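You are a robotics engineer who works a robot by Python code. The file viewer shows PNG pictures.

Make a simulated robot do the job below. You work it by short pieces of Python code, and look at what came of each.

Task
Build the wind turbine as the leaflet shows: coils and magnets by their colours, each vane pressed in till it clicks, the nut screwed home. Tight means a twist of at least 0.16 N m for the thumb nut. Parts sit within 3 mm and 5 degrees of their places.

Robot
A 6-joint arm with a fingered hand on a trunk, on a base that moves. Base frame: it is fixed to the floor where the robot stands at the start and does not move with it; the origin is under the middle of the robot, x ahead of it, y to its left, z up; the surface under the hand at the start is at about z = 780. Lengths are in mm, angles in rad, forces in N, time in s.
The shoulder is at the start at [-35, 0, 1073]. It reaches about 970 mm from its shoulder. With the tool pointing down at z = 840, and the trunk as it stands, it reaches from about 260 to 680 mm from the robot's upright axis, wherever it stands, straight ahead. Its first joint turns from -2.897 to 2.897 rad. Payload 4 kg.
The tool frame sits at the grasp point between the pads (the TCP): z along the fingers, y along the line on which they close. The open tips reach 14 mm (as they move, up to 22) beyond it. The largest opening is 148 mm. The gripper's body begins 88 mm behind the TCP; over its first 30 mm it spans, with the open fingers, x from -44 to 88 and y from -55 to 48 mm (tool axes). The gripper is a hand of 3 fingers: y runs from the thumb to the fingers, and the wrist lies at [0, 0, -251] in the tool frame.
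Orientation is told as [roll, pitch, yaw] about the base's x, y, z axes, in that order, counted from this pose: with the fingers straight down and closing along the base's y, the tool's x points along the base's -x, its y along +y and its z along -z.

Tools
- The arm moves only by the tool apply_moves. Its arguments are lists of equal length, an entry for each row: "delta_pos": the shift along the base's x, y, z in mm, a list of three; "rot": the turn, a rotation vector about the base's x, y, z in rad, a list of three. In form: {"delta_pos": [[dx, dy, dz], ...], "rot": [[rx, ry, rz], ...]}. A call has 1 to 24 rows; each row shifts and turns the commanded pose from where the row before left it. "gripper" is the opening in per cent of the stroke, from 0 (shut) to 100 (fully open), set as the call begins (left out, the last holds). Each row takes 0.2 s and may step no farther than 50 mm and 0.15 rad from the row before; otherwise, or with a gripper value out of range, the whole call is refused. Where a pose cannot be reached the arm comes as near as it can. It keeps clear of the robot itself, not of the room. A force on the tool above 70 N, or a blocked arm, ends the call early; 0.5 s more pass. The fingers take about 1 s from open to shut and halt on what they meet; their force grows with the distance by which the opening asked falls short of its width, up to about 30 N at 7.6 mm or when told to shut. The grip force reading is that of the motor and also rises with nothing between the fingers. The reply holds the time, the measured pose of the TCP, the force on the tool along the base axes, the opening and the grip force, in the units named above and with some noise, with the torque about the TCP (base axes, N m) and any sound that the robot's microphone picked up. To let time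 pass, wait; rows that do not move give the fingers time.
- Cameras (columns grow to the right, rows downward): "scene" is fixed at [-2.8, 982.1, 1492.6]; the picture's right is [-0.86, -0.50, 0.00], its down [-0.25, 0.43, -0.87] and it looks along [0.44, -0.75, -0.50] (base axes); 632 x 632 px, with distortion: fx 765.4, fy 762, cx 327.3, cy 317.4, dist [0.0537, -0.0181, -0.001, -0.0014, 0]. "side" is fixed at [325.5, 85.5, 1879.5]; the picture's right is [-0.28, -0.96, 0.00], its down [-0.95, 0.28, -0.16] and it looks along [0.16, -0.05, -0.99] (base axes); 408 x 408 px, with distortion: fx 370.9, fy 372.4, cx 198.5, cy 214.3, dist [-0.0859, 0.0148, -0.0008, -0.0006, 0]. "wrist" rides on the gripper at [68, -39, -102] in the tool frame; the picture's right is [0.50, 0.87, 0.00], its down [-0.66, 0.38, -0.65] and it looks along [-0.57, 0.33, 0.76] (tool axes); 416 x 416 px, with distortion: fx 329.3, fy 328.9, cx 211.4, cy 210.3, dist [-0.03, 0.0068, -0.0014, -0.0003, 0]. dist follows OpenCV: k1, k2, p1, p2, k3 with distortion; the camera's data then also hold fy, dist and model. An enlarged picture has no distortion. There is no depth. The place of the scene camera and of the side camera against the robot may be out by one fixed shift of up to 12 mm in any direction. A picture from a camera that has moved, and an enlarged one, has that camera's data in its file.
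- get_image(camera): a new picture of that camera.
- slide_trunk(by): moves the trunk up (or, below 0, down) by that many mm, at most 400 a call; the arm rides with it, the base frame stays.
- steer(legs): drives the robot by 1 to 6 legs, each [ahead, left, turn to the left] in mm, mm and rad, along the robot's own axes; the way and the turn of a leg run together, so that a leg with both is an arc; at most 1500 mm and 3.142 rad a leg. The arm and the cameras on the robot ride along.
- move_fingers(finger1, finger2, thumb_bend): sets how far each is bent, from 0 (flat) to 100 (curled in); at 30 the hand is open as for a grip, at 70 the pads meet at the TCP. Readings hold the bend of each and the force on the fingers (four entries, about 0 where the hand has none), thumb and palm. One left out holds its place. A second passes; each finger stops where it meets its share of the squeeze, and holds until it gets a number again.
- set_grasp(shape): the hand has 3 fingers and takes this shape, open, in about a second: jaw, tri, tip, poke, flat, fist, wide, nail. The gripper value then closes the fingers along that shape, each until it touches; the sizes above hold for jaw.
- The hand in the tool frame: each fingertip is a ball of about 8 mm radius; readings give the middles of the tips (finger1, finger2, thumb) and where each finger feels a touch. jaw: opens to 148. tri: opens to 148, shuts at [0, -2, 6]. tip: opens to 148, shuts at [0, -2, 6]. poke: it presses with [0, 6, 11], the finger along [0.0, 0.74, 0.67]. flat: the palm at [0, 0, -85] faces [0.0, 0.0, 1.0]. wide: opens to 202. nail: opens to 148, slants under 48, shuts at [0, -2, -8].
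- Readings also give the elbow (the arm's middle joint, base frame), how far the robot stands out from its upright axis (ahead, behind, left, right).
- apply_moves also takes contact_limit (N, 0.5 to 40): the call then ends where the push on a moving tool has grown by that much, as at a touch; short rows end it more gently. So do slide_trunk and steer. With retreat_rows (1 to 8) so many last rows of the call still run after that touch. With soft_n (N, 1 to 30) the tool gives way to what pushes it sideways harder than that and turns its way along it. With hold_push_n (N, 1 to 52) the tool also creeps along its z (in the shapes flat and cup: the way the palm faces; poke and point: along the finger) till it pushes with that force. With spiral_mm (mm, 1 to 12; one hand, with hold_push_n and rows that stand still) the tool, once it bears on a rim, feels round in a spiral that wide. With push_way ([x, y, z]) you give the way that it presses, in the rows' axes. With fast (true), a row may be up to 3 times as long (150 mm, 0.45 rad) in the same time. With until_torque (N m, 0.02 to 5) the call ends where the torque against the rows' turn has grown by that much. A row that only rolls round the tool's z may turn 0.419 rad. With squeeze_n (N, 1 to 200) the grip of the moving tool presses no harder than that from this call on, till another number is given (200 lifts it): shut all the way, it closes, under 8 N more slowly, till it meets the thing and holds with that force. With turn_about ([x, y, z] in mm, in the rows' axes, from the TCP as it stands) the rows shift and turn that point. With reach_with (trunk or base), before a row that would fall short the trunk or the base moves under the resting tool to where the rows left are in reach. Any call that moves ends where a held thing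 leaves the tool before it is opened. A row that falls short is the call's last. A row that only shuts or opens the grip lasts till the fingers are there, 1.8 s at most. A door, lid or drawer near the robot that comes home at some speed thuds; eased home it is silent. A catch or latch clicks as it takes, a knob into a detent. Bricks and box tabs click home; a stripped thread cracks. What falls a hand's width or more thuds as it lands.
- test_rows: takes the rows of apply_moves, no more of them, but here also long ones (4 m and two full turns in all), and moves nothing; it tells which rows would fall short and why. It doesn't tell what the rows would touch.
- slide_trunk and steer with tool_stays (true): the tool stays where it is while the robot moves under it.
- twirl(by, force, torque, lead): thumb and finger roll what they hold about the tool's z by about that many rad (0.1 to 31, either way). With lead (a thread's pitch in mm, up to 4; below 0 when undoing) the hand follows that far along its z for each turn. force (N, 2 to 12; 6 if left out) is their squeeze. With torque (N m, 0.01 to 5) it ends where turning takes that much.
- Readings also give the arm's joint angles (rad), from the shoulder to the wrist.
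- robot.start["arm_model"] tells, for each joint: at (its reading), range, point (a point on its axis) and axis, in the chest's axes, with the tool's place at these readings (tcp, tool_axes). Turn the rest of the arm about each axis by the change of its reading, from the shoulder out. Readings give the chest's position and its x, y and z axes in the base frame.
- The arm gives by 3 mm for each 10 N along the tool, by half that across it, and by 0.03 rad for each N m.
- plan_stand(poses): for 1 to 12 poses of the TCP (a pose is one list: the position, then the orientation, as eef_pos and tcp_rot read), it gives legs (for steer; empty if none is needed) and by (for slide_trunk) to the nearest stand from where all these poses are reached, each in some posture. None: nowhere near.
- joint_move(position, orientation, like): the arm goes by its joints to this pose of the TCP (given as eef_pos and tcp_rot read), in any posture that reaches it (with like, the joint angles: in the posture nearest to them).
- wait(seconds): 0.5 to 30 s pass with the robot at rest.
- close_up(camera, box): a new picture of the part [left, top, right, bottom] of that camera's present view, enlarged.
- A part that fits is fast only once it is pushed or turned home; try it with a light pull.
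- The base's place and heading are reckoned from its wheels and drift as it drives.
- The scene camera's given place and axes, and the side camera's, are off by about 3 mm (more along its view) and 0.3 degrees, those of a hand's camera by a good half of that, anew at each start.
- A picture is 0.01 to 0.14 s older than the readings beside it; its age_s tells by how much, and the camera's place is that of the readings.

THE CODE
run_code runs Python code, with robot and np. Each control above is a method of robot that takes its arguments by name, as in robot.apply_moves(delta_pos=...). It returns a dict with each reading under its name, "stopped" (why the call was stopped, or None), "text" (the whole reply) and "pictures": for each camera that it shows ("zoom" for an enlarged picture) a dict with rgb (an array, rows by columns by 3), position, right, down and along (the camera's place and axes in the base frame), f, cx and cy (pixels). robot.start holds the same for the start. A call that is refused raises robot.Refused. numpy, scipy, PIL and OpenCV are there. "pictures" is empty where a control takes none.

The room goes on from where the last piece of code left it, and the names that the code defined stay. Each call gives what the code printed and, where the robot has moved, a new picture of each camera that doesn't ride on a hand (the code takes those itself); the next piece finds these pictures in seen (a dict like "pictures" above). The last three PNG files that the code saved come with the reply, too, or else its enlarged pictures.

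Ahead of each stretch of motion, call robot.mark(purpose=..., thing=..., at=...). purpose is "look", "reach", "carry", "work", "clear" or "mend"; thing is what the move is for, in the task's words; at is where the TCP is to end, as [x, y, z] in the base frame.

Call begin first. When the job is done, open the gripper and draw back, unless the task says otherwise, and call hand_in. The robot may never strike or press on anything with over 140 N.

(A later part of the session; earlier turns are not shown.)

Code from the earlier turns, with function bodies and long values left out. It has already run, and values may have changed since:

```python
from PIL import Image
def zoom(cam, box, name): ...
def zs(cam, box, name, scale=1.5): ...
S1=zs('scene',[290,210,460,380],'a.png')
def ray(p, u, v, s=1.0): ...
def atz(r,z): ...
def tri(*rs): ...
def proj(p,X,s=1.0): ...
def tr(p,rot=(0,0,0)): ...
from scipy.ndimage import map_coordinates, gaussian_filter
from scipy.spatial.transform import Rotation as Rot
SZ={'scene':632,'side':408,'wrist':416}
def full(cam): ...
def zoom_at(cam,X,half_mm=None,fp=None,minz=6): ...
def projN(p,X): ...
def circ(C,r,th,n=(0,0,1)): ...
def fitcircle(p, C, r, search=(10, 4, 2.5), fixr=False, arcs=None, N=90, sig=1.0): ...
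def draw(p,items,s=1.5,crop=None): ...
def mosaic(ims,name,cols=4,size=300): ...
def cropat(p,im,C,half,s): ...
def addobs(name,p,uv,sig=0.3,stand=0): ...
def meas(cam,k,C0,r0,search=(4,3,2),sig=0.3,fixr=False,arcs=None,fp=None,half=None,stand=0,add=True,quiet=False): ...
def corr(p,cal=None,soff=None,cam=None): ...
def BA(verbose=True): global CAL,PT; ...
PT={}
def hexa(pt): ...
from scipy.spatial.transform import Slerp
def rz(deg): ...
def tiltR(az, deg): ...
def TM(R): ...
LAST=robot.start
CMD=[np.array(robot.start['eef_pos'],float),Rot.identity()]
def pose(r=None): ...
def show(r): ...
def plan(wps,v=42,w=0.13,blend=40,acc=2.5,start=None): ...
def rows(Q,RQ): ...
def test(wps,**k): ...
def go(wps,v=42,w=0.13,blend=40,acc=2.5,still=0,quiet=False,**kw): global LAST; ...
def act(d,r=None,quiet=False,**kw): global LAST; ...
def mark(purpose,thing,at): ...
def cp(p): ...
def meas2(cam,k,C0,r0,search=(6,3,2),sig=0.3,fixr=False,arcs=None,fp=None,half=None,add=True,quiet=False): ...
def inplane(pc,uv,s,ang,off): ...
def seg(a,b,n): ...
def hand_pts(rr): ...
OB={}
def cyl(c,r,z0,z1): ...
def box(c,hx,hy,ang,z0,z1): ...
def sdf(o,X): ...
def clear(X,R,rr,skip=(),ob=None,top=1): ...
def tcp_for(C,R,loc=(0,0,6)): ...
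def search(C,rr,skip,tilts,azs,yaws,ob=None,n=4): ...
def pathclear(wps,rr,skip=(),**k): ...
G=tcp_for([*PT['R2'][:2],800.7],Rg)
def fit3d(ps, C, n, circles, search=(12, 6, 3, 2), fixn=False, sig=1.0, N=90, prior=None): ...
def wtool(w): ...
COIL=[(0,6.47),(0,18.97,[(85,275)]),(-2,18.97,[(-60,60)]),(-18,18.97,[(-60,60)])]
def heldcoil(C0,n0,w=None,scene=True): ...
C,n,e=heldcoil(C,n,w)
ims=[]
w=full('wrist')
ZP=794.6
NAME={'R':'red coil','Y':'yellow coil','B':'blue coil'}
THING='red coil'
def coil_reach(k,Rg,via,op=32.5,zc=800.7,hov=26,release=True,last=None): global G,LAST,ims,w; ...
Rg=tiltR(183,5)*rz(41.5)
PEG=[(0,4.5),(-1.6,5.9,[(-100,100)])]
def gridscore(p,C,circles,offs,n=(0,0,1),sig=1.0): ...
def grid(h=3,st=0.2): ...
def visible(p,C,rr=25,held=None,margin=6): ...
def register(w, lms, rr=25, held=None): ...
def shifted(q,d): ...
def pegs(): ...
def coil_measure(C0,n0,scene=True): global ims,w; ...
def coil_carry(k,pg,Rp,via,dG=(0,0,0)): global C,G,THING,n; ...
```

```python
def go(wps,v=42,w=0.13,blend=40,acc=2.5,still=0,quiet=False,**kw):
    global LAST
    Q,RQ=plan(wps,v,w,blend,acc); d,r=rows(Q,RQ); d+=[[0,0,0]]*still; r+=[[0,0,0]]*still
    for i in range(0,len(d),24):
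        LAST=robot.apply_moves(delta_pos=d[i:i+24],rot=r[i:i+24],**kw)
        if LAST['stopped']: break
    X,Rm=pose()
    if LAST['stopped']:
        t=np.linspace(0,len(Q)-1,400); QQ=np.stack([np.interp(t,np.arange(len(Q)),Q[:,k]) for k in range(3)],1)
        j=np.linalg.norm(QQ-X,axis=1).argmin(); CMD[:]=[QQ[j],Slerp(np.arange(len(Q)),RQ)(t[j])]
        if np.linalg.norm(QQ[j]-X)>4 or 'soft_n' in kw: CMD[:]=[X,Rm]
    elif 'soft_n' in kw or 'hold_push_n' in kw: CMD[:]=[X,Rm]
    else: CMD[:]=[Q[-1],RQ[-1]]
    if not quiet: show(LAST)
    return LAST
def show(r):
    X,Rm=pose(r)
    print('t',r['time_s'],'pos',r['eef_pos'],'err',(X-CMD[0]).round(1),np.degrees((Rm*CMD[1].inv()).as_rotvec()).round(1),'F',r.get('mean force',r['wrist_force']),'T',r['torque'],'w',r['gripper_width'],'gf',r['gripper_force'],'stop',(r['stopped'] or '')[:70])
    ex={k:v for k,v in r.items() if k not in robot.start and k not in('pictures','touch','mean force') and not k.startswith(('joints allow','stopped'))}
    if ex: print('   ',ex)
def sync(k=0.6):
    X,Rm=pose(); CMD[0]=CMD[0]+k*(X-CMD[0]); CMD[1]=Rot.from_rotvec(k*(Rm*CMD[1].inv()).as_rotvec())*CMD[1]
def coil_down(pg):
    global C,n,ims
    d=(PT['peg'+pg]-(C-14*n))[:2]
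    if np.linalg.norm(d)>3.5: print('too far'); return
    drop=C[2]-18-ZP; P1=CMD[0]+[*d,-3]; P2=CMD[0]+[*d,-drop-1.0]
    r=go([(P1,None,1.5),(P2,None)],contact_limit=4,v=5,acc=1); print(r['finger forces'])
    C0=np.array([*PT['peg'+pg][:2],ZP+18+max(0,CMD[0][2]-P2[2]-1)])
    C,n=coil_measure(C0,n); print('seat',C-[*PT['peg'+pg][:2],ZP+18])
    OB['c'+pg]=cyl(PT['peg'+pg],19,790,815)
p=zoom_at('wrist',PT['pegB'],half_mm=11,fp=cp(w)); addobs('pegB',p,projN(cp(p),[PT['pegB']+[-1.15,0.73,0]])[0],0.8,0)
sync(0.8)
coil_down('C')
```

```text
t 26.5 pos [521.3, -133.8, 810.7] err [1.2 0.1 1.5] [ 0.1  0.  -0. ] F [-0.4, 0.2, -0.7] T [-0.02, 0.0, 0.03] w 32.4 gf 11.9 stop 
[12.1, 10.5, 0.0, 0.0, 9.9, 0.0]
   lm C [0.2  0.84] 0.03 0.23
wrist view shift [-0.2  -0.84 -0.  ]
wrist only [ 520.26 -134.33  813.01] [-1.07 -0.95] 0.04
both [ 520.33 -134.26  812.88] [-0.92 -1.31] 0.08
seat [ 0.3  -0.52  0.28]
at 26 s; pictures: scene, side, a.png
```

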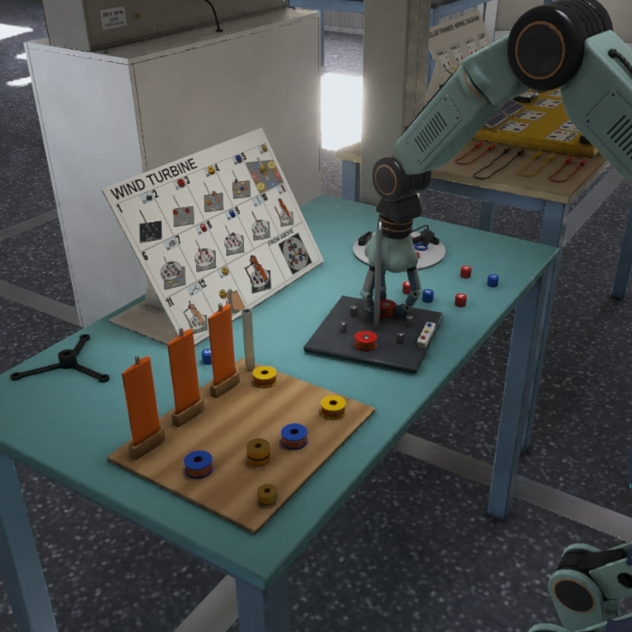

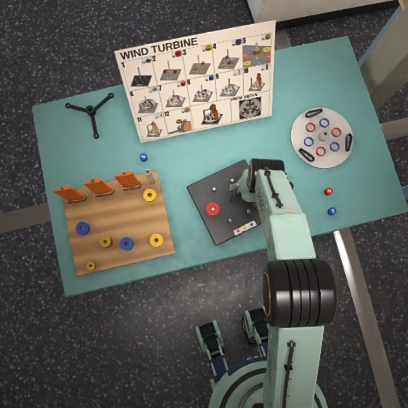

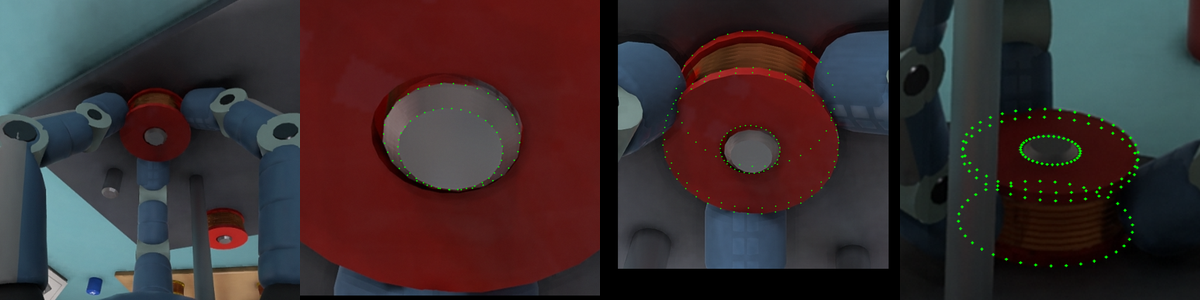

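```python
for k in ['Y1','Y2','B1','B2']: OB[k]=cyl(PT[k],19,788,807)
Rg=rz(39.6)
out=coil_reach('Y2',Rg,[(CMD[0]+[0,-1,34],None,10),(CMD[0]+[-8,-28,46],None,16),(np.array([440,-155,860]),None,40),(np.array([412,-40,860]),None,60),(np.array([452,150,858]),Rg,25)],op=32.5,zc=799.7,last='cC')
```

```text
[458.22 167.82 805.7 ] [(15.1, 'B1', 'f2'), (71.9, 'brg', 'f2'), (80.5, 'Y1', 'f3')]
clearance (8.0, 'shaft', 'body', 0)
clearance (4.0, 'cC', 'tip1', 0)
14 rows: every row is in reach
t 30.7 pos [459.8, 168.5, 833.8] err [1.6 0.7 2.1] [ 0.4 -0.2 -0.1] F [-0.4, 0.3, 0.5] T [0.02, -0.01, 0.01] w 48.6 gf 0.0 stop 
seen [ 0.21 -0.14 -0.  ] 0.04320517514755218 tool err [ 1.83 -0.15  2.18]
at 31 s; pictures: scene, side, a.png
```

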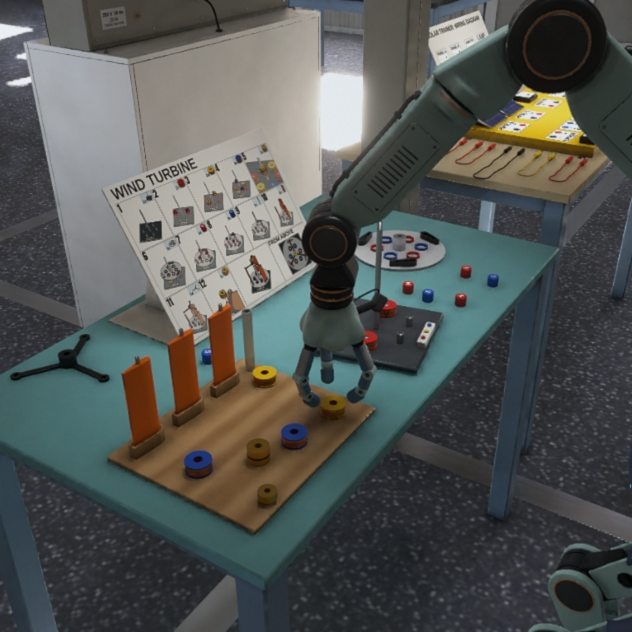

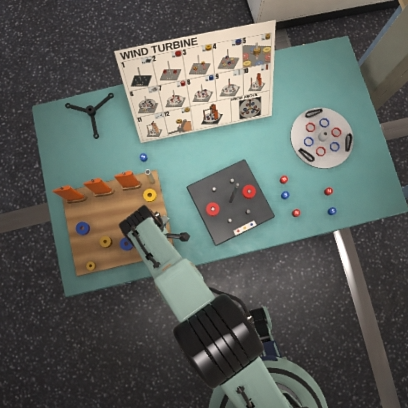

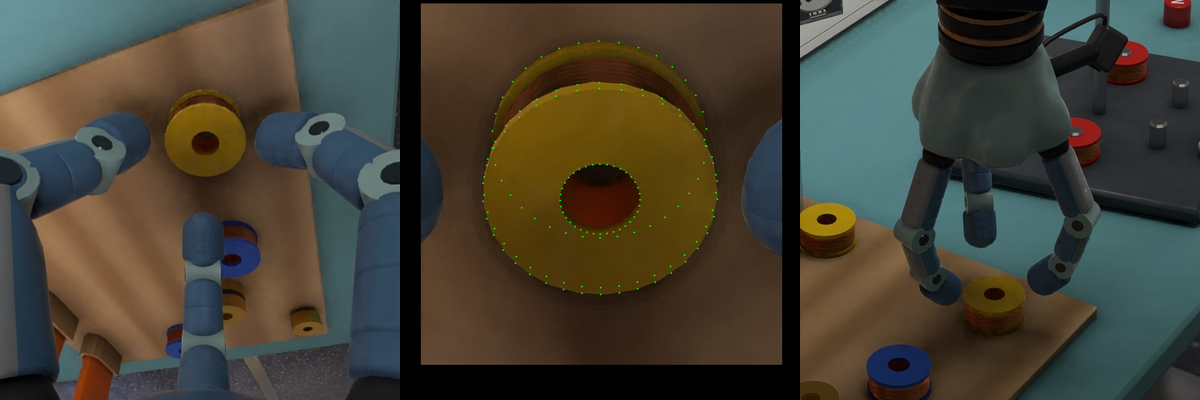

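```python
sync(0.8)
OB['leaf']=box((800,-100),45,230,-3,780,1100)
coil_carry('Y2','B',Rg,lambda G,H:[(G+[0,0,42],None,20),(np.array([560,50,860]),None,50),(np.array([605,-50,860]),None,40),(H+[20,-6,16],None,14)])
```

```text
clearance (10.7, 'shaft', 'body', 11)
12 rows: every row is in reach
at the peg [(3.5, 'cC', 'tip1'), (10.7, 'shaft', 'body')]
t 32.3 pos [457.5, 167.2, 807.0] err [-0.7 -0.6  1.3] [ 0.1 -0.1  0.2] F [0.0, -0.1, 0.0] T [-0.03, -0.01, 0.0] w 48.6 gf 0.0 stop 
grip 32.2 [[20.3, 12.6, 4.4], [-19.9, 12.2, 5.4], [0.5, -23.9, 6.5]] [8.4, 9.2, 0.0, 0.0, 9.0, 0.0]
t 36.4 pos [565.7, -97.3, 838.5] err [-0.4 -2.1  0.7] [-0.1  0.3  0. ] F [-0.4, -0.1, -0.3] T [-0.03, 0.04, -0.02] w 33.3 gf 12.3 stop 
[[20.3, 12.6, 4.4], [-20.6, 10.8, 5.4], [0.5, -23.9, 6.5]] [9.0, 11.7, 0.0, 0.1, 11.3, 0.1]
   lm A [0.02 0.72] 0.03 0.234
   lm C [0.02 0.78] 0.04 0.246
wrist view shift [-0.02 -0.75  0.  ]
wrist only [566.67 -96.16 839.67] [ 1.18 -0.06] 0.04
both [566.67 -96.24 839.75] [ 1.37 -0.59] 0.07
corr [-0.26  0.96]
at 36 s; pictures: scene, side, a.png
```

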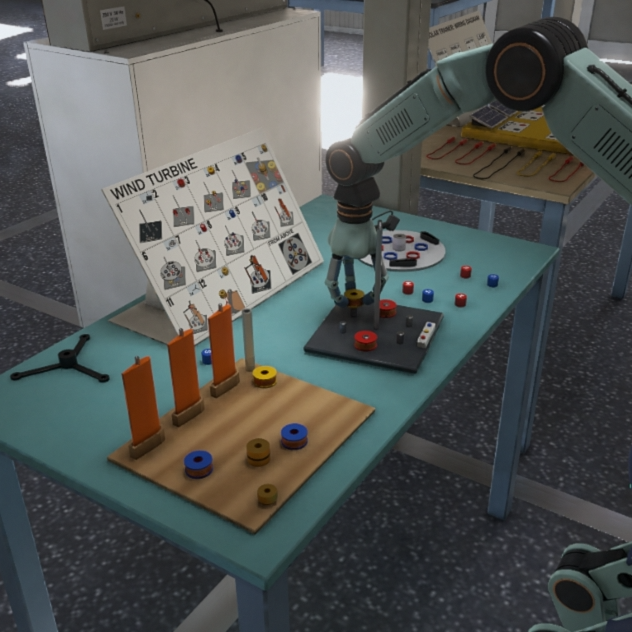

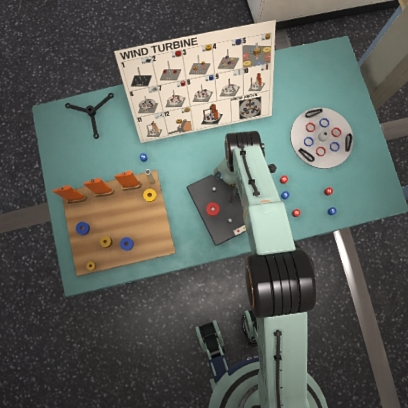

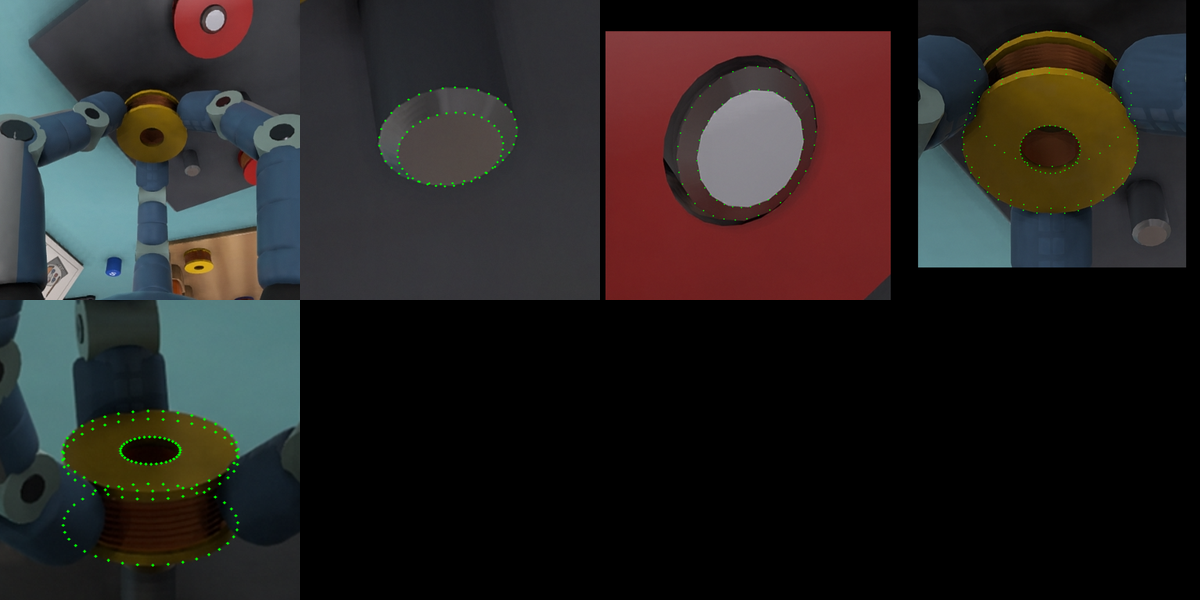

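```python
coil_down('B')
```

```text
t 38.3 pos [566.0, -94.6, 811.8] err [ 0.2 -0.4  2.2] [-0.1  0.3  0. ] F [-0.6, -0.5, 3.3] T [-0.05, -0.04, 0.01] w 33.0 gf 12.1 stop 
[9.3, 11.8, 0.0, 0.0, 12.2, 0.0]
   lm B [-0.88  0.89] 0.04 0.209
   lm C [-0.87  0.89] 0.04 0.215
wrist view shift [ 0.87 -0.89  0.  ]
wrist only [566.64 -94.86 812.63] [ 0.3 -0.5] 0.04
both [566.6  -94.85 812.65] [ 0.06 -0.22] 0.06
seat [0.52 0.29 0.05]
at 38 s; pictures: scene, side, a.png
```

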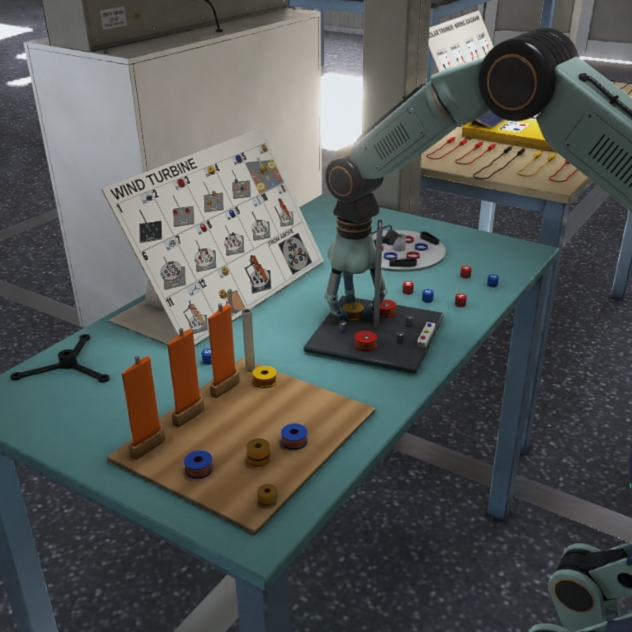

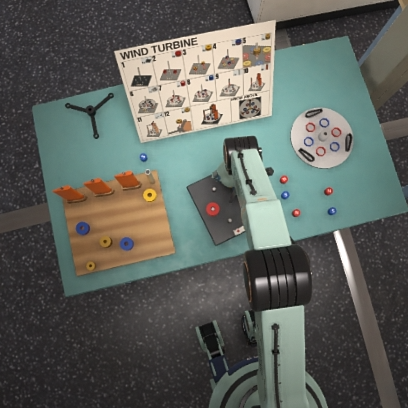

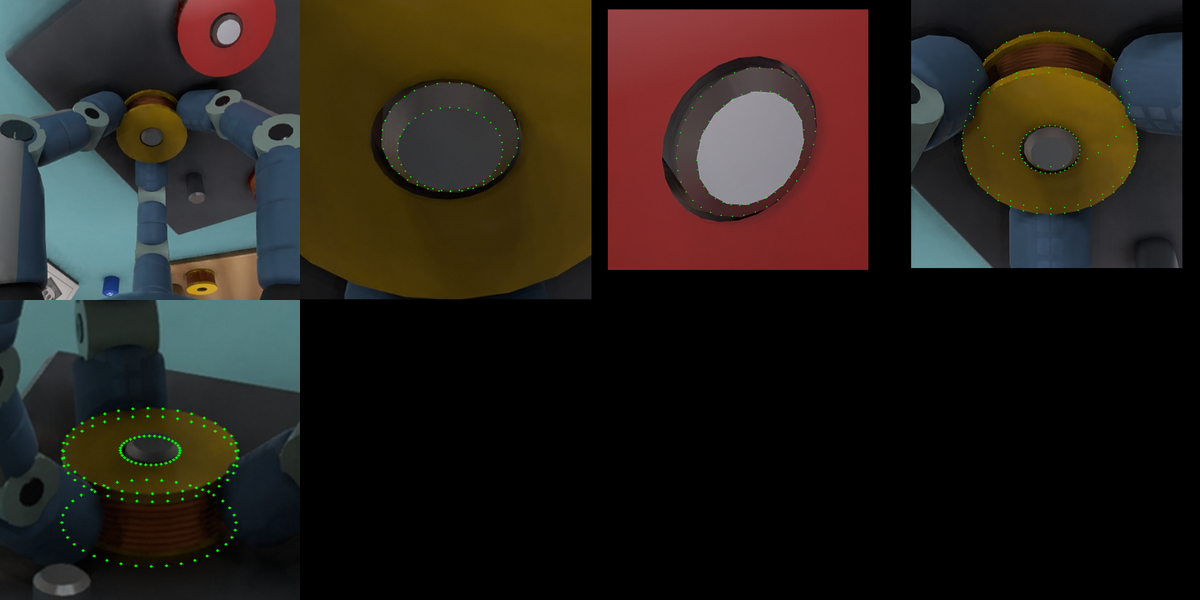

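```python
for t,off in [(6,5),(6,6),(7,4),(7,5),(8,4)]:
    best=[]
    for az in (160,170,180):
        for y in (30,35,40):
            R=tiltR(az,t)*rz(y); Cc=np.array([*PT['Y1'][:2],801.8])+off*np.array([np.cos(np.radians(170)),np.sin(np.radians(170)),0])
            best.append((clear(tcp_for(Cc,R),R,33.5,['Y1'],top=2),clear(tcp_for(Cc,R),R,33.5,ob={'Y1':OB['Y1']})[0],az,y))
    best.sort(key=lambda a:-a[0][0][0]); print(t,off,best[:2])
```

```text
6 5 [([(5.8, 'V1', 'body'), (6.4, 'tube', 'body')], 2.6, 180, 35), ([(5.6, 'V1', 'body'), (6.0, 'tube', 'body')], 3.0, 170, 30)]
6 6 [([(6.5, 'V1', 'body'), (6.9, 'tube', 'body')], 2.4, 170, 30), ([(6.5, 'V1', 'body'), (7.4, 'tube', 'body')], 2.0, 180, 35)]
7 4 [([(6.5, 'V1', 'body'), (6.9, 'tube', 'body')], 3.2, 180, 35), ([(6.2, 'V1', 'body'), (6.6, 'tube', 'body')], 3.5, 170, 30)]
7 5 [([(7.2, 'V1', 'body'), (7.9, 'tube', 'body')], 2.6, 180, 35), ([(7.1, 'V1', 'body'), (7.6, 'tube', 'body')], 2.9, 170, 30)]
8 4 [([(7.9, 'V1', 'body'), (8.4, 'tube', 'body')], 3.2, 180, 35), ([(7.7, 'V1', 'body'), (8.2, 'tube', 'body')], 3.5, 170, 30)]
at 38 s; pictures: none, as the robot has not moved
```

```python
def coil_reach(k,Rg,via,op=32.5,zc=800.7,hov=26,release=True,last=None,off=(0,0),oprel=30.5):
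    global G,w,ims,LAST
    G=tcp_for([*(PT[k][:2]+off),zc],Rg); rr=op*1.48/2+8
    print(G,clear(G,Rg,rr,[k],top=3))
    wp=via+[(G+[0,0,hov],Rg)]
    if not(pathclear(wp,rr,skip=['c'+c for c in 'ABCDEF'])>3 and pathclear(wp,oprel*.74+8)>0.5 and test(wp)): return False
    if release:
        mark('clear',THING,via[0][0]); act([[0,0,0]],gripper=oprel,quiet=True)
    mark('reach',NAME[k[0]],G)
    if op-oprel>2.5:
        Q,RQ=plan(wp); d,r=rows(Q,RQ); robot.apply_moves(delta_pos=d[:3],rot=r[:3]); LAST=robot.apply_moves(delta_pos=d[3:],rot=r[3:],gripper=op); CMD[:]=[Q[-1],RQ[-1]]; show(LAST)
    else: go(wp)
    w=full('wrist'); ims=[w['rgb']]
    C,n,e=fit3d([cp(zoom_at('wrist',PT[k]-[0,0,5],half_mm=30,fp=cp(w)))],PT[k],np.array([0,0,1.]),COIL,search=(10,5,3,2),fixn=True,prior=np.array([5,5,.01]))
    print('seen',C-PT[k],e,'tool err',wtool(w)[0]-CMD[0])
    ims.append(zoom_at('scene',CMD[0]+[0,0,40],half_mm=120)['rgb']); mosaic(ims,'a.png',cols=3,size=400)
    return C,e
Rg=tiltR(177,7)*rz(34)
out=coil_reach('Y1',Rg,[(CMD[0]+[0,0,36],None,10),(CMD[0]+[26,10,50],None,16),(np.array([598,-20,862]),None,40),(np.array([555,70,862]),Rg,40),(np.array([565,150,858]),Rg,20)],op=34,zc=802,last='cB',off=(-3.9,0.7),oprel=31)
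```

```text
[588.34 152.7  807.96] [(6.5, 'V1', 'body'), (7.0, 'tube', 'body'), (13.3, 'V1h', 'tip2')]
clearance (6.5, 'V1', 'body', 10)
clearance (2.6, 'cB', 'tip3', 0)
11 rows: every row is in reach
t 42.6 pos [587.6, 153.1, 835.2] err [-0.7  0.4  1.2] [-0.3  0.   0.3] F [-0.8, 0.3, -0.3] T [-0.04, -0.02, 0.01] w 49.4 gf 0.1 stop 
seen [-0.16  0.61 -0.  ] 0.03921113191753692 tool err [-0.79  0.13  1.14]
at 43 s; pictures: scene, side, a.png
```

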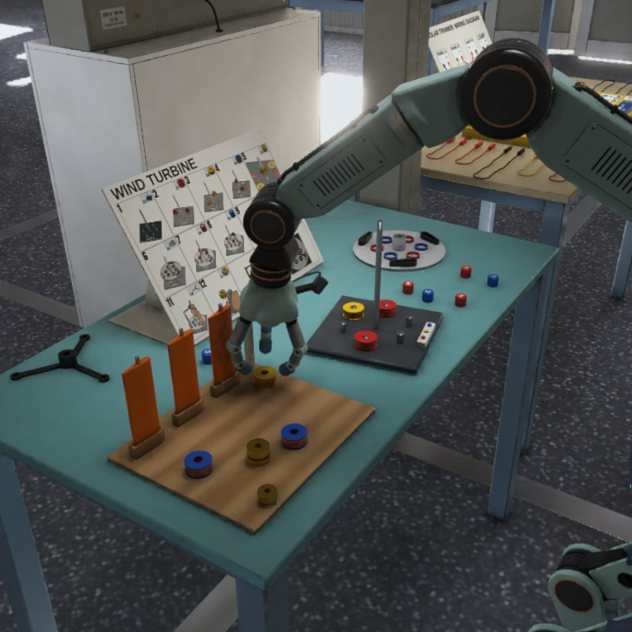

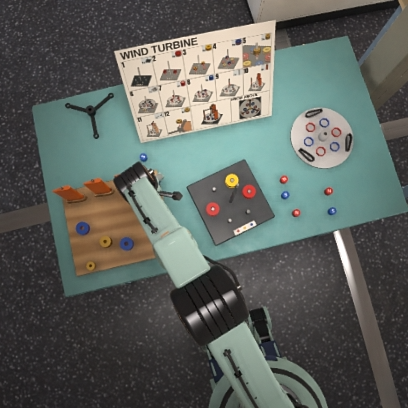

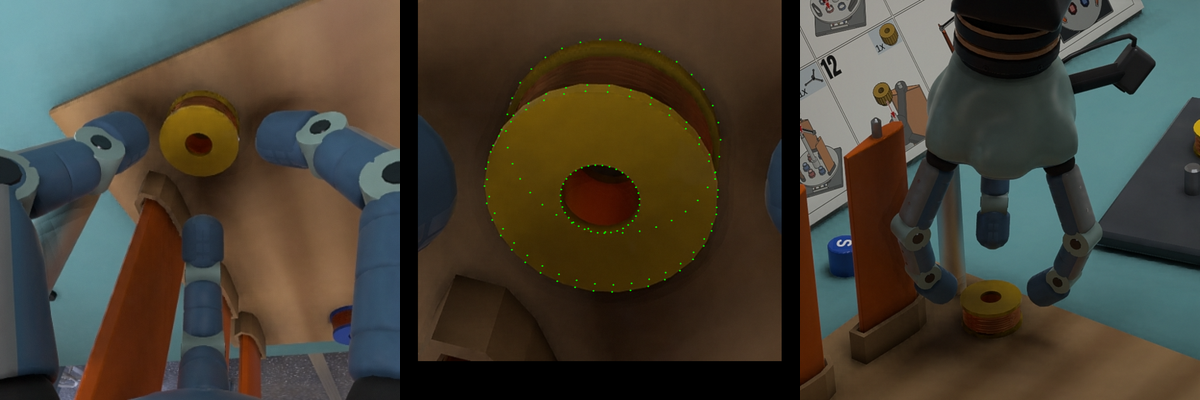

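```python
def tipcentre(r):
    T=np.array(r['fingertips']); A=2*(T[1:,:2]-T[0,:2]); b=(T[1:,:2]**2).sum(1)-(T[0,:2]**2).sum(); c=np.linalg.solve(A,b); return c,np.linalg.norm(T[0,:2]-c)
def coil_carry(k,pg,Rp,via,dG=(0,0,0)):
    global THING,C,n,G
    THING=NAME[k[0]]; Rg=CMD[1]; G=G+dG
    loc=TM(Rg).T@(np.array([*(G+TM(Rg)@[0,0,6])[:2],806.6])-G)
    H=PT['peg'+pg]+[0,0,6+18]-TM(Rp)@loc
    save=CMD[:]; CMD[:]=[G,Rg]; wp=via(G,H)+[(H,Rp)]
    ok=pathclear(wp,26,skip=[k])>3 and test(wp); CMD[:]=save
    print('at the peg',clear(H-[0,0,26],Rp,31,['c'+pg,k],top=2))
    if not ok: return
    r=go([(G,Rg)],contact_limit=5,acc=1.5)
    if r['stopped']: return
    r=act([[0,0,0]],gripper=0,squeeze_n=12,quiet=True); c,rad_=tipcentre(r); print('grip',r['gripper_width'],r['fingertips'],r['finger forces'],c,rad_)
    if not 28<r['gripper_width']<38: return
    if np.linalg.norm(c)>1.5: H=H-TM(Rp)@[*c,0]*[1,1,0]; wp=via(G,H)+[(H,Rp)]
    del OB[k]; mark('carry',THING,H-[0,0,26])
    r=go(wp,still=1); print(r['fingertips'],r['finger forces'])
    C,n=coil_measure(PT['peg'+pg]+[0,0,24],np.array([0,0,1.])); print('corr',(PT['peg'+pg]-(C-14*n))[:2])
sync(0.6)
coil_carry('Y1','E',rz(9)*Rg,lambda G,H:[(G+[-4,0,42],None,20),(np.array([490,70,860]),None,50),(H+[-12,22,17],rz(9)*Rg,18)])
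```

```text
clearance (6.4, 'V1', 'body', 0)
10 rows: every row is in reach
at the peg [(8.0, 'cF', 'tip2'), (16.7, 'shaft', 'f3')]
t 44.1 pos [587.9, 153.0, 807.6] err [-0.4  0.3 -0.4] [0.  0.  0.1] F [0.0, -0.5, -0.5] T [-0.03, -0.03, 0.0] w 49.4 gf 0.2 stop 
grip 35.7 [[18.5, 11.2, 6.6], [-23.0, 12.4, 6.4], [-0.1, -27.3, 5.7]] [0.9, 0.7, 0.1, 0.0, 0.5, 0.0] [-2.66 -2.32] 25.109622782176277
t 47.6 pos [448.7, -55.8, 840.3] err [-0.4 -1.6  0.3] [ 0.2 -0.2  0.1] F [-0.7, 0.5, 0.0] T [-0.01, 0.05, 0.01] w 34.9 gf 12.2 stop 
[[17.8, 10.9, 4.6], [-21.2, 11.9, 5.3], [0.7, -25.0, 4.8]] [8.7, 10.9, 0.1, 0.0, 10.4, 0.0]
   lm D [-1.92  0.86] 0.04 0.202
   lm F [-1.84  1.17] 0.03 0.232
wrist view shift [ 1.88 -1.02  0.  ]
wrist only [451.97 -53.43 839.84] [-1.12 -1.  ] 0.04
both [452.11 -53.2  839.5 ] [-1.24 -1.43] 0.07
corr [ 0.87 -1.13]
at 48 s; pictures: scene, side, a.png
```

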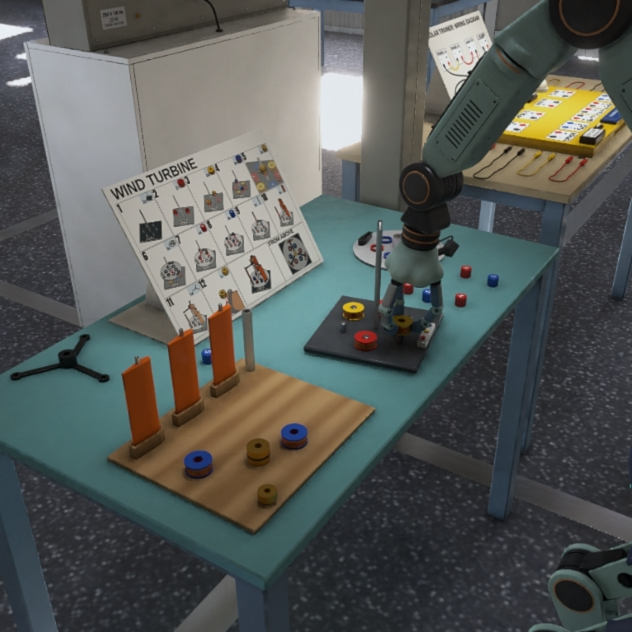

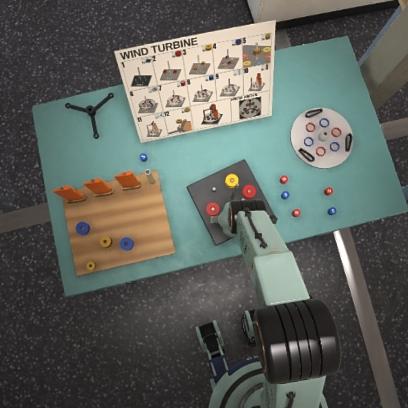

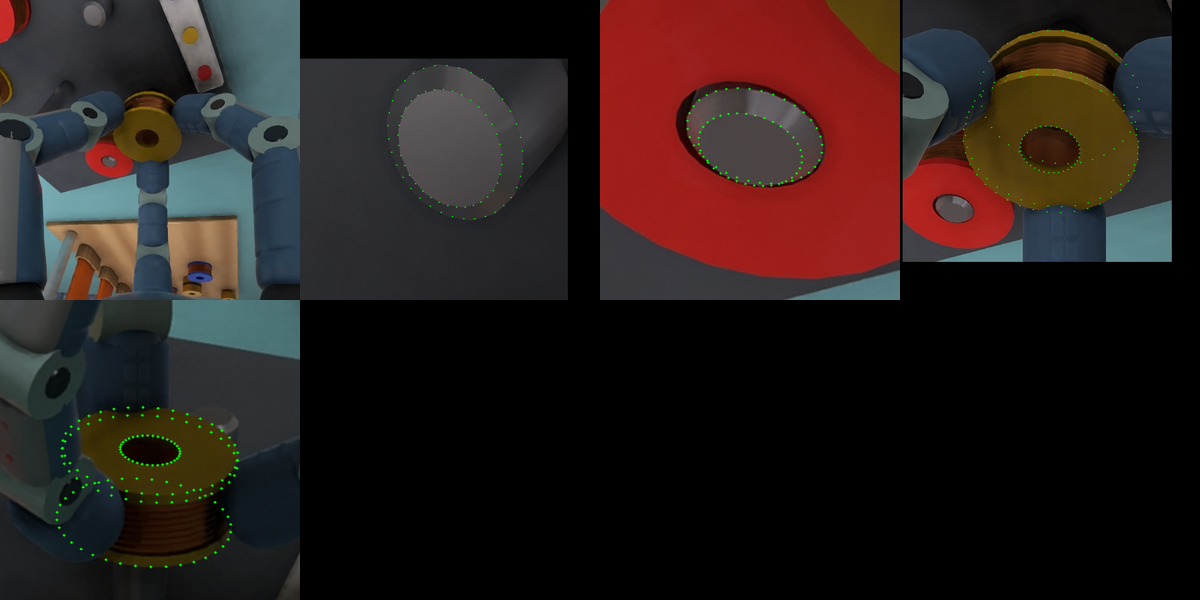

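```python
q=cp(S1)
# top corners and the foot of the near face
for zt in (804.6,):
    cs=[atz(ray(q,*uv,1.5),zt) for uv in [(707,735),(755,741),(808,631),(764,625)]]; print(zt,cs)
print(atz(ray(q,707,760,1.5),ZP),atz(ray(q,754,768,1.5),ZP))
cs=np.array(cs); cb=cs.mean(0); print(cb,np.linalg.norm(cs[0]-cs[3]),np.linalg.norm(cs[0]-cs[1]))
OB['term']=box(cb,np.linalg.norm(cs[0]-cs[1])/2,np.linalg.norm(cs[0]-cs[3])/2,10,790,807)
Xf=CMD[0]+[0.87+1.5,-1.13-2.6,-27]
for dy in (0,-5,-10,-15,-20):
    R=rz(dy)*CMD[1]; print(dy,clear(Xf,R,[22,25,25.5],['cE'],top=2),clear(Xf,R,30.5,['cE'],top=3))
```

```text
804.6 [array([422.51, -55.24, 804.6 ]), array([408.42, -59.37, 804.6 ]), array([ 420.6 , -128.29,  804.6 ]), array([ 434.24, -124.78,  804.6 ])]
[422.67 -56.93 794.6 ] [408.33 -59.91 794.6 ]
[421.44 -91.92 804.6 ] 70.52469386974856 14.683726356680541
0 [(-6.3, 'term', 'tip1'), (10.7, 'cF', 'tip2')] [(-9.9, 'term', 'tip1'), (9.1, 'cF', 'tip2'), (16.0, 'cD', 'tip3')]
-5 [(-6.4, 'term', 'tip1'), (7.9, 'cF', 'tip2')] [(-9.9, 'term', 'tip1'), (6.0, 'cF', 'tip2'), (13.3, 'cD', 'tip3')]
-10 [(-6.2, 'term', 'tip1'), (5.4, 'cF', 'tip2')] [(-9.8, 'term', 'tip1'), (3.2, 'cF', 'tip2'), (10.9, 'cD', 'tip3')]
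-15 [(-5.8, 'term', 'tip1'), (3.3, 'cF', 'tip2')] [(-9.3, 'term', 'tip1'), (0.9, 'cF', 'tip2'), (9.0, 'cD', 'tip3')]
-20 [(-5.3, 'term', 'tip1'), (1.9, 'cF', 'tip2')] [(-6.9, 'term', 'tip1'), (-0.9, 'cF', 'tip2'), (7.5, 'cD', 'tip3')]
at 48 s; pictures: none, as the robot has not moved
```

```python
d=(PT['pegE']-(C-14*n))[:2]
P1=CMD[0]+[*d,-3]; P2=CMD[0]+[*d,-(C[2]-18-ZP)+9.5]
r=go([(P1,None,1.5),(P2,None)],contact_limit=3.5,v=5,acc=1); print(r['finger forces'])
C,n=coil_measure(np.array([*PT['pegE'][:2],ZP+18+9.5]),n); print('seat',C-[*PT['pegE'][:2],ZP+18])
p=zoom_at('scene',PT['pegE'],half_mm=55); Image.fromarray(p['rgb']).save('b.png')
```

```text
t 48.9 pos [449.4, -54.6, 821.6] err [-0.5  0.7 -1. ] [ 0.2 -0.2  0.1] F [-1.0, 0.3, -0.4] T [0.01, 0.04, 0.03] w 34.9 gf 11.8 stop 
[9.0, 11.1, 0.0, 0.1, 10.2, 0.1]
   lm D [-0.49  1.03] 0.04 0.168
   lm E [-0.22  0.96] 0.05 0.094
wrist view shift [ 0.35 -0.99 -0.  ]
wrist only [452.82 -54.59 823.81] [-1.01 -1.08] 0.04
both [452.76 -54.72 823.99] [-0.75 -1.22] 0.06
seat [-0.52 -0.74 11.39]
at 49 s; pictures: scene, side, a.png, b.png
```

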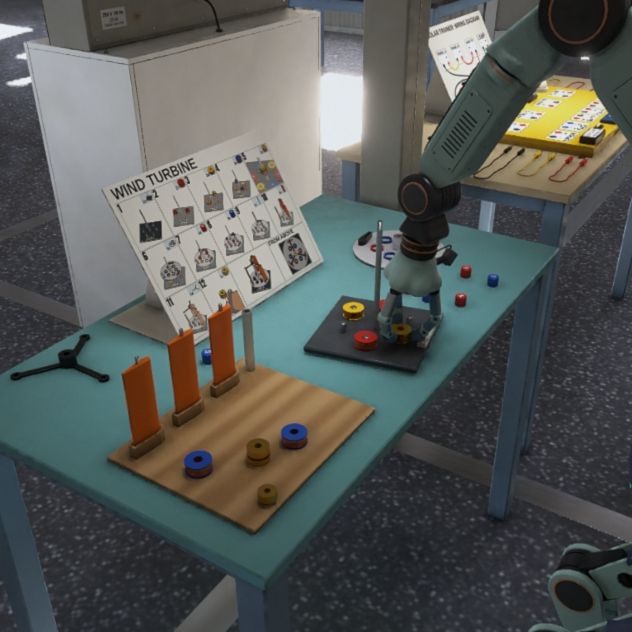

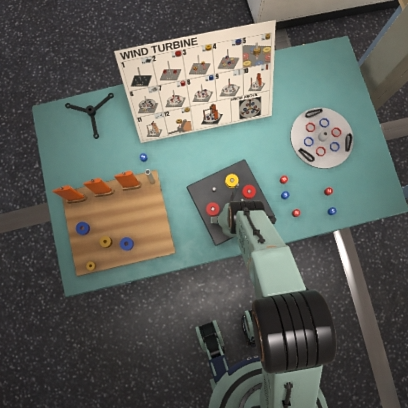

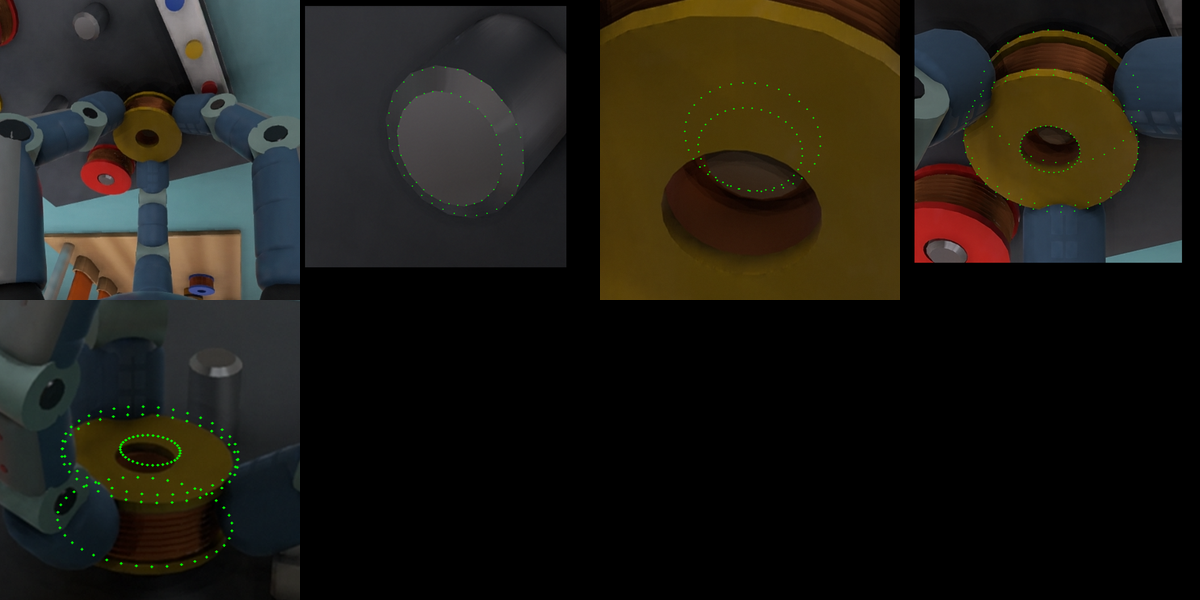

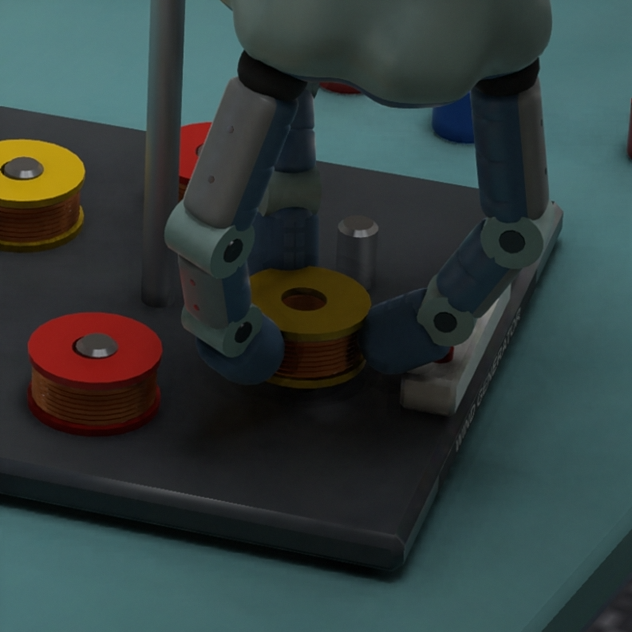

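```python
OB['cE']=cyl(PT['pegE'],19,790,815)
mark('clear','yellow coil',CMD[0]+[0,0,35]); act([[0,0,1.2],[0,0,0]],gripper=31)
Rg=rz(-20.4)
out=coil_reach('B1',Rg,[(CMD[0]+[0,0,30],None,10),(np.array([432,10,862]),None,30),(np.array([465,230,860]),Rg,25)],op=33.6,zc=799.7,release=False,oprel=31)
ims=[]; p=cp(zoom_at('scene',PT['pegE'],half_mm=26)); print(fit3d([p],PT['pegE']-[0,0,2],np.array([0,0,1.]),COIL,search=(5,3,2),prior=np.array([.5,.5,3])),PT['pegE']); Image.fromarray(p['rgb']).save('b.png')
```

```text
t 49.7 pos [449.9, -56.4, 823.4] err [-0.  -1.1 -0.4] [ 0.1 -0.2  0.1] F [0.4, 0.4, 0.4] T [0.01, 0.04, -0.01] w 42.2 gf 0.0 stop 
[472.19 255.02 805.7 ] [(27.0, 'brg', 'tip2'), (56.5, 'nut', 'f1'), (82.8, 'B2', 'f2')]
clearance (0.4, 'term', 'tip1', 0)
(array([455.11, -57.85, 810.08]), array([-0.01,  0.  ,  1.  ]), np.float64(0.07951605269543904)) [453.28 -53.99 814.67]
at 50 s; pictures: scene, side, b.png
```

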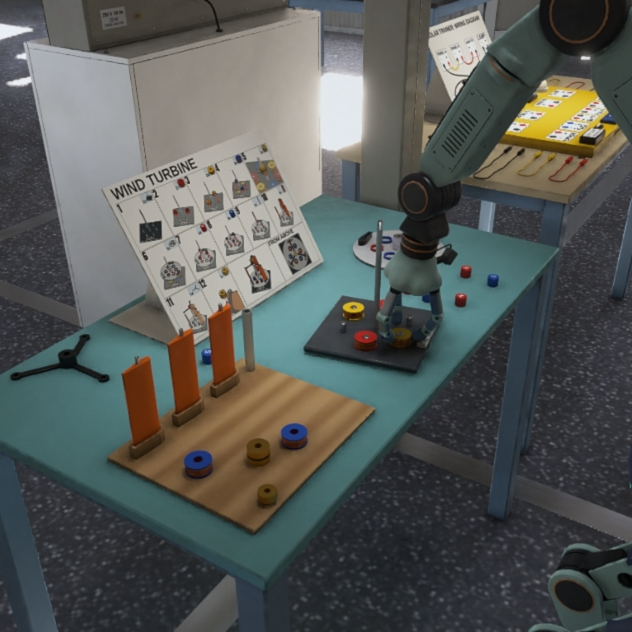

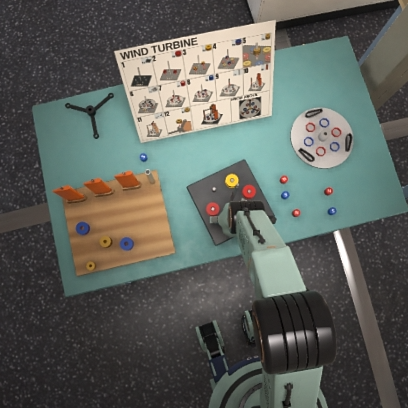

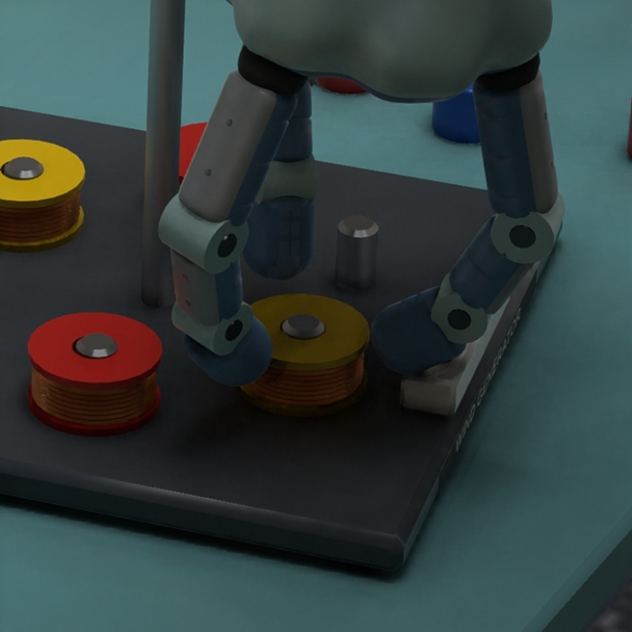

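```python
t_=OB.pop('term')
out=coil_reach('B1',Rg,[(CMD[0]+[0,0,30],None,10),(np.array([432,10,862]),None,30),(np.array([465,230,860]),Rg,25)],op=33.6,zc=799.7,release=False,oprel=31)
OB['term']=t_
```

```text
[472.19 255.02 805.7 ] [(27.0, 'brg', 'tip2'), (56.5, 'nut', 'f1'), (82.8, 'B2', 'f2')]
clearance (14.8, 'B1', 'tip3', 14)
clearance (3.4, 'cE', 'tip2', 0)
15 rows: every row is in reach
t 53.6 pos [471.0, 256.4, 830.8] err [-1.2  1.4 -0.9] [ 0.1 -0.1  0.1] F [0.0, -0.2, 0.8] T [0.02, -0.03, 0.04] w 48.9 gf 0.0 stop 
seen [ 0.5  -0.13  0.  ] 0.040689141607776376 tool err [0.31 1.33 0.08]
at 54 s; pictures: scene, side, a.png
```

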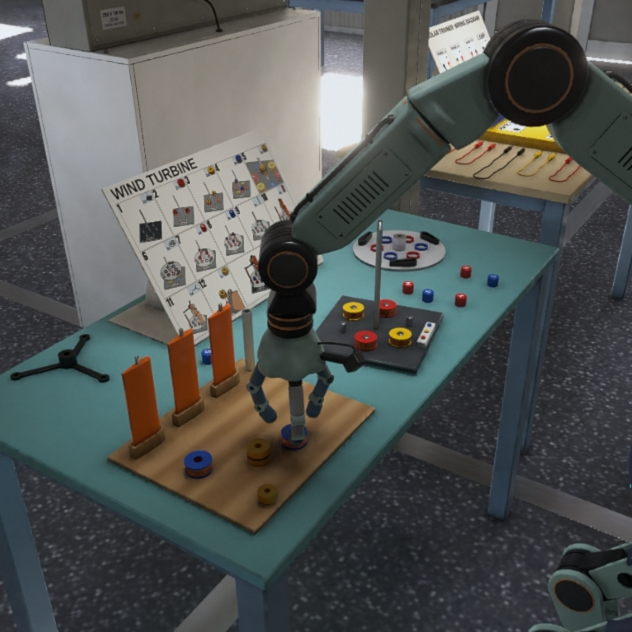

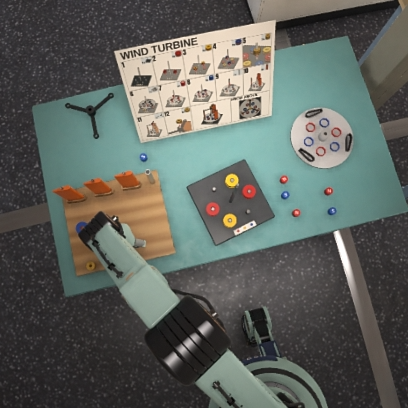

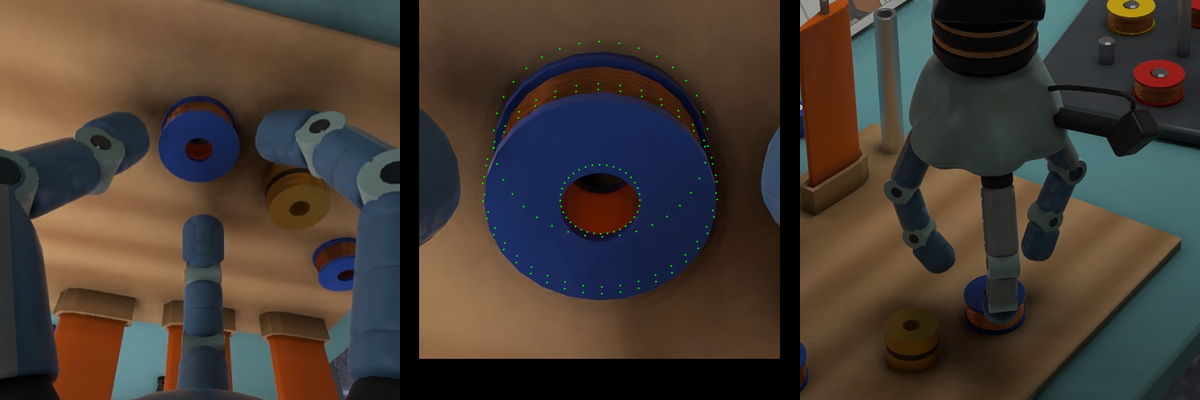

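```python
def grip(sq,need=0.6,op=0):
    r=act([[0,0,0]],gripper=op,squeeze_n=sq,quiet=True)
    for i in range(3):
        if r['gripper_force']>=need*sq: break
        r=act([[0,0,0]],quiet=True)
    print('grip t',r['time_s'],'w',r['gripper_width'],'gf',r['gripper_force'],r['fingertips'],r['finger forces'],tipcentre(r)); return r
def coil_carry(k,pg,Rp,via,dG=(0,0,0)):
    global THING,C,n,G
    THING=NAME[k[0]]; Rg=CMD[1]; G=G+dG
    loc=TM(Rg).T@(np.array([*(G+TM(Rg)@[0,0,6])[:2],806.6])-G)
    H=PT['peg'+pg]+[0,0,6+18]-TM(Rp)@loc
    save=CMD[:]; CMD[:]=[G,Rg]; wp=via(G,H)+[(H,Rp)]
    ok=pathclear(wp,26,skip=[k])>3 and test(wp); CMD[:]=save
    cl=clear(H-[0,0,26],Rp,31,['c'+pg,k],top=3); print('at the peg',cl)
    if not ok or cl[0][0]<2: return
    r=go([(G,Rg)],contact_limit=5,acc=1.5)
    if r['stopped']: return
    r=grip(12); c,rad_=tipcentre(r)
    if not 28<r['gripper_width']<38: return
    if np.linalg.norm(c)>1.5: H=H-TM(Rp)@[*c,0]*[1,1,0]; wp=via(G,H)+[(H,Rp)]
    del OB[k]; mark('carry',THING,H-[0,0,26])
    r=go(wp,still=1); print(r['fingertips'],r['finger forces'])
    C,n=coil_measure(PT['peg'+pg]+[0,0,24],np.array([0,0,1.])); print('corr',(PT['peg'+pg]-(C-14*n))[:2])
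sync(0.6)
coil_carry('B1','D',rz(-20.4),lambda G,H:[(G+[0,0,44],None,20),(np.array([420,30,860]),None,60),(np.array([412,-100,860]),None,30),(H+[-18,-8,17],None,14)])
```

```text
clearance (11.1, 'shaft', 'body', 13)
14 rows: every row is in reach
at the peg [(3.2, 'cC', 'tip2'), (3.2, 'cE', 'tip1'), (4.3, 'term', 'tip1')]
t 55.0 pos [472.7, 255.2, 806.5] err [0.5 0.2 0.8] [ 0.2 -0.1  0. ] F [-0.1, 0.9, -0.1] T [-0.01, -0.02, -0.04] w 48.9 gf 0.0 stop 
grip t 56.1 w 32.8 gf 12.0 [[21.3, 12.0, 5.3], [-20.3, 11.1, 5.3], [0.1, -24.7, 5.3]] [8.5, 8.0, 0.0, 0.0, 8.0, 0.1] (array([ 0.76, -0.61]), np.float64(24.099255332111344))
t 59.4 pos [463.5, -113.8, 838.9] err [-0.2 -0.7  1.1] [0.  0.2 0. ] F [0.4, -0.8, 0.4] T [0.02, -0.02, 0.0] w 33.4 gf 12.1 stop 
[[21.3, 12.0, 5.3], [-20.3, 11.1, 5.3], [-0.2, -23.7, 6.0]] [11.2, 10.4, 0.0, 0.0, 10.2, 0.1]
no landmark
wrist view shift [0. 0. 0.]
wrist only [ 463.63 -113.12  840.8 ] [-0.54 -0.34] 0.05
both [ 463.65 -113.11  840.77] [-0.55 -0.28] 0.06
corr [-0.06 -0.06]
at 59 s; pictures: scene, side, a.png
```

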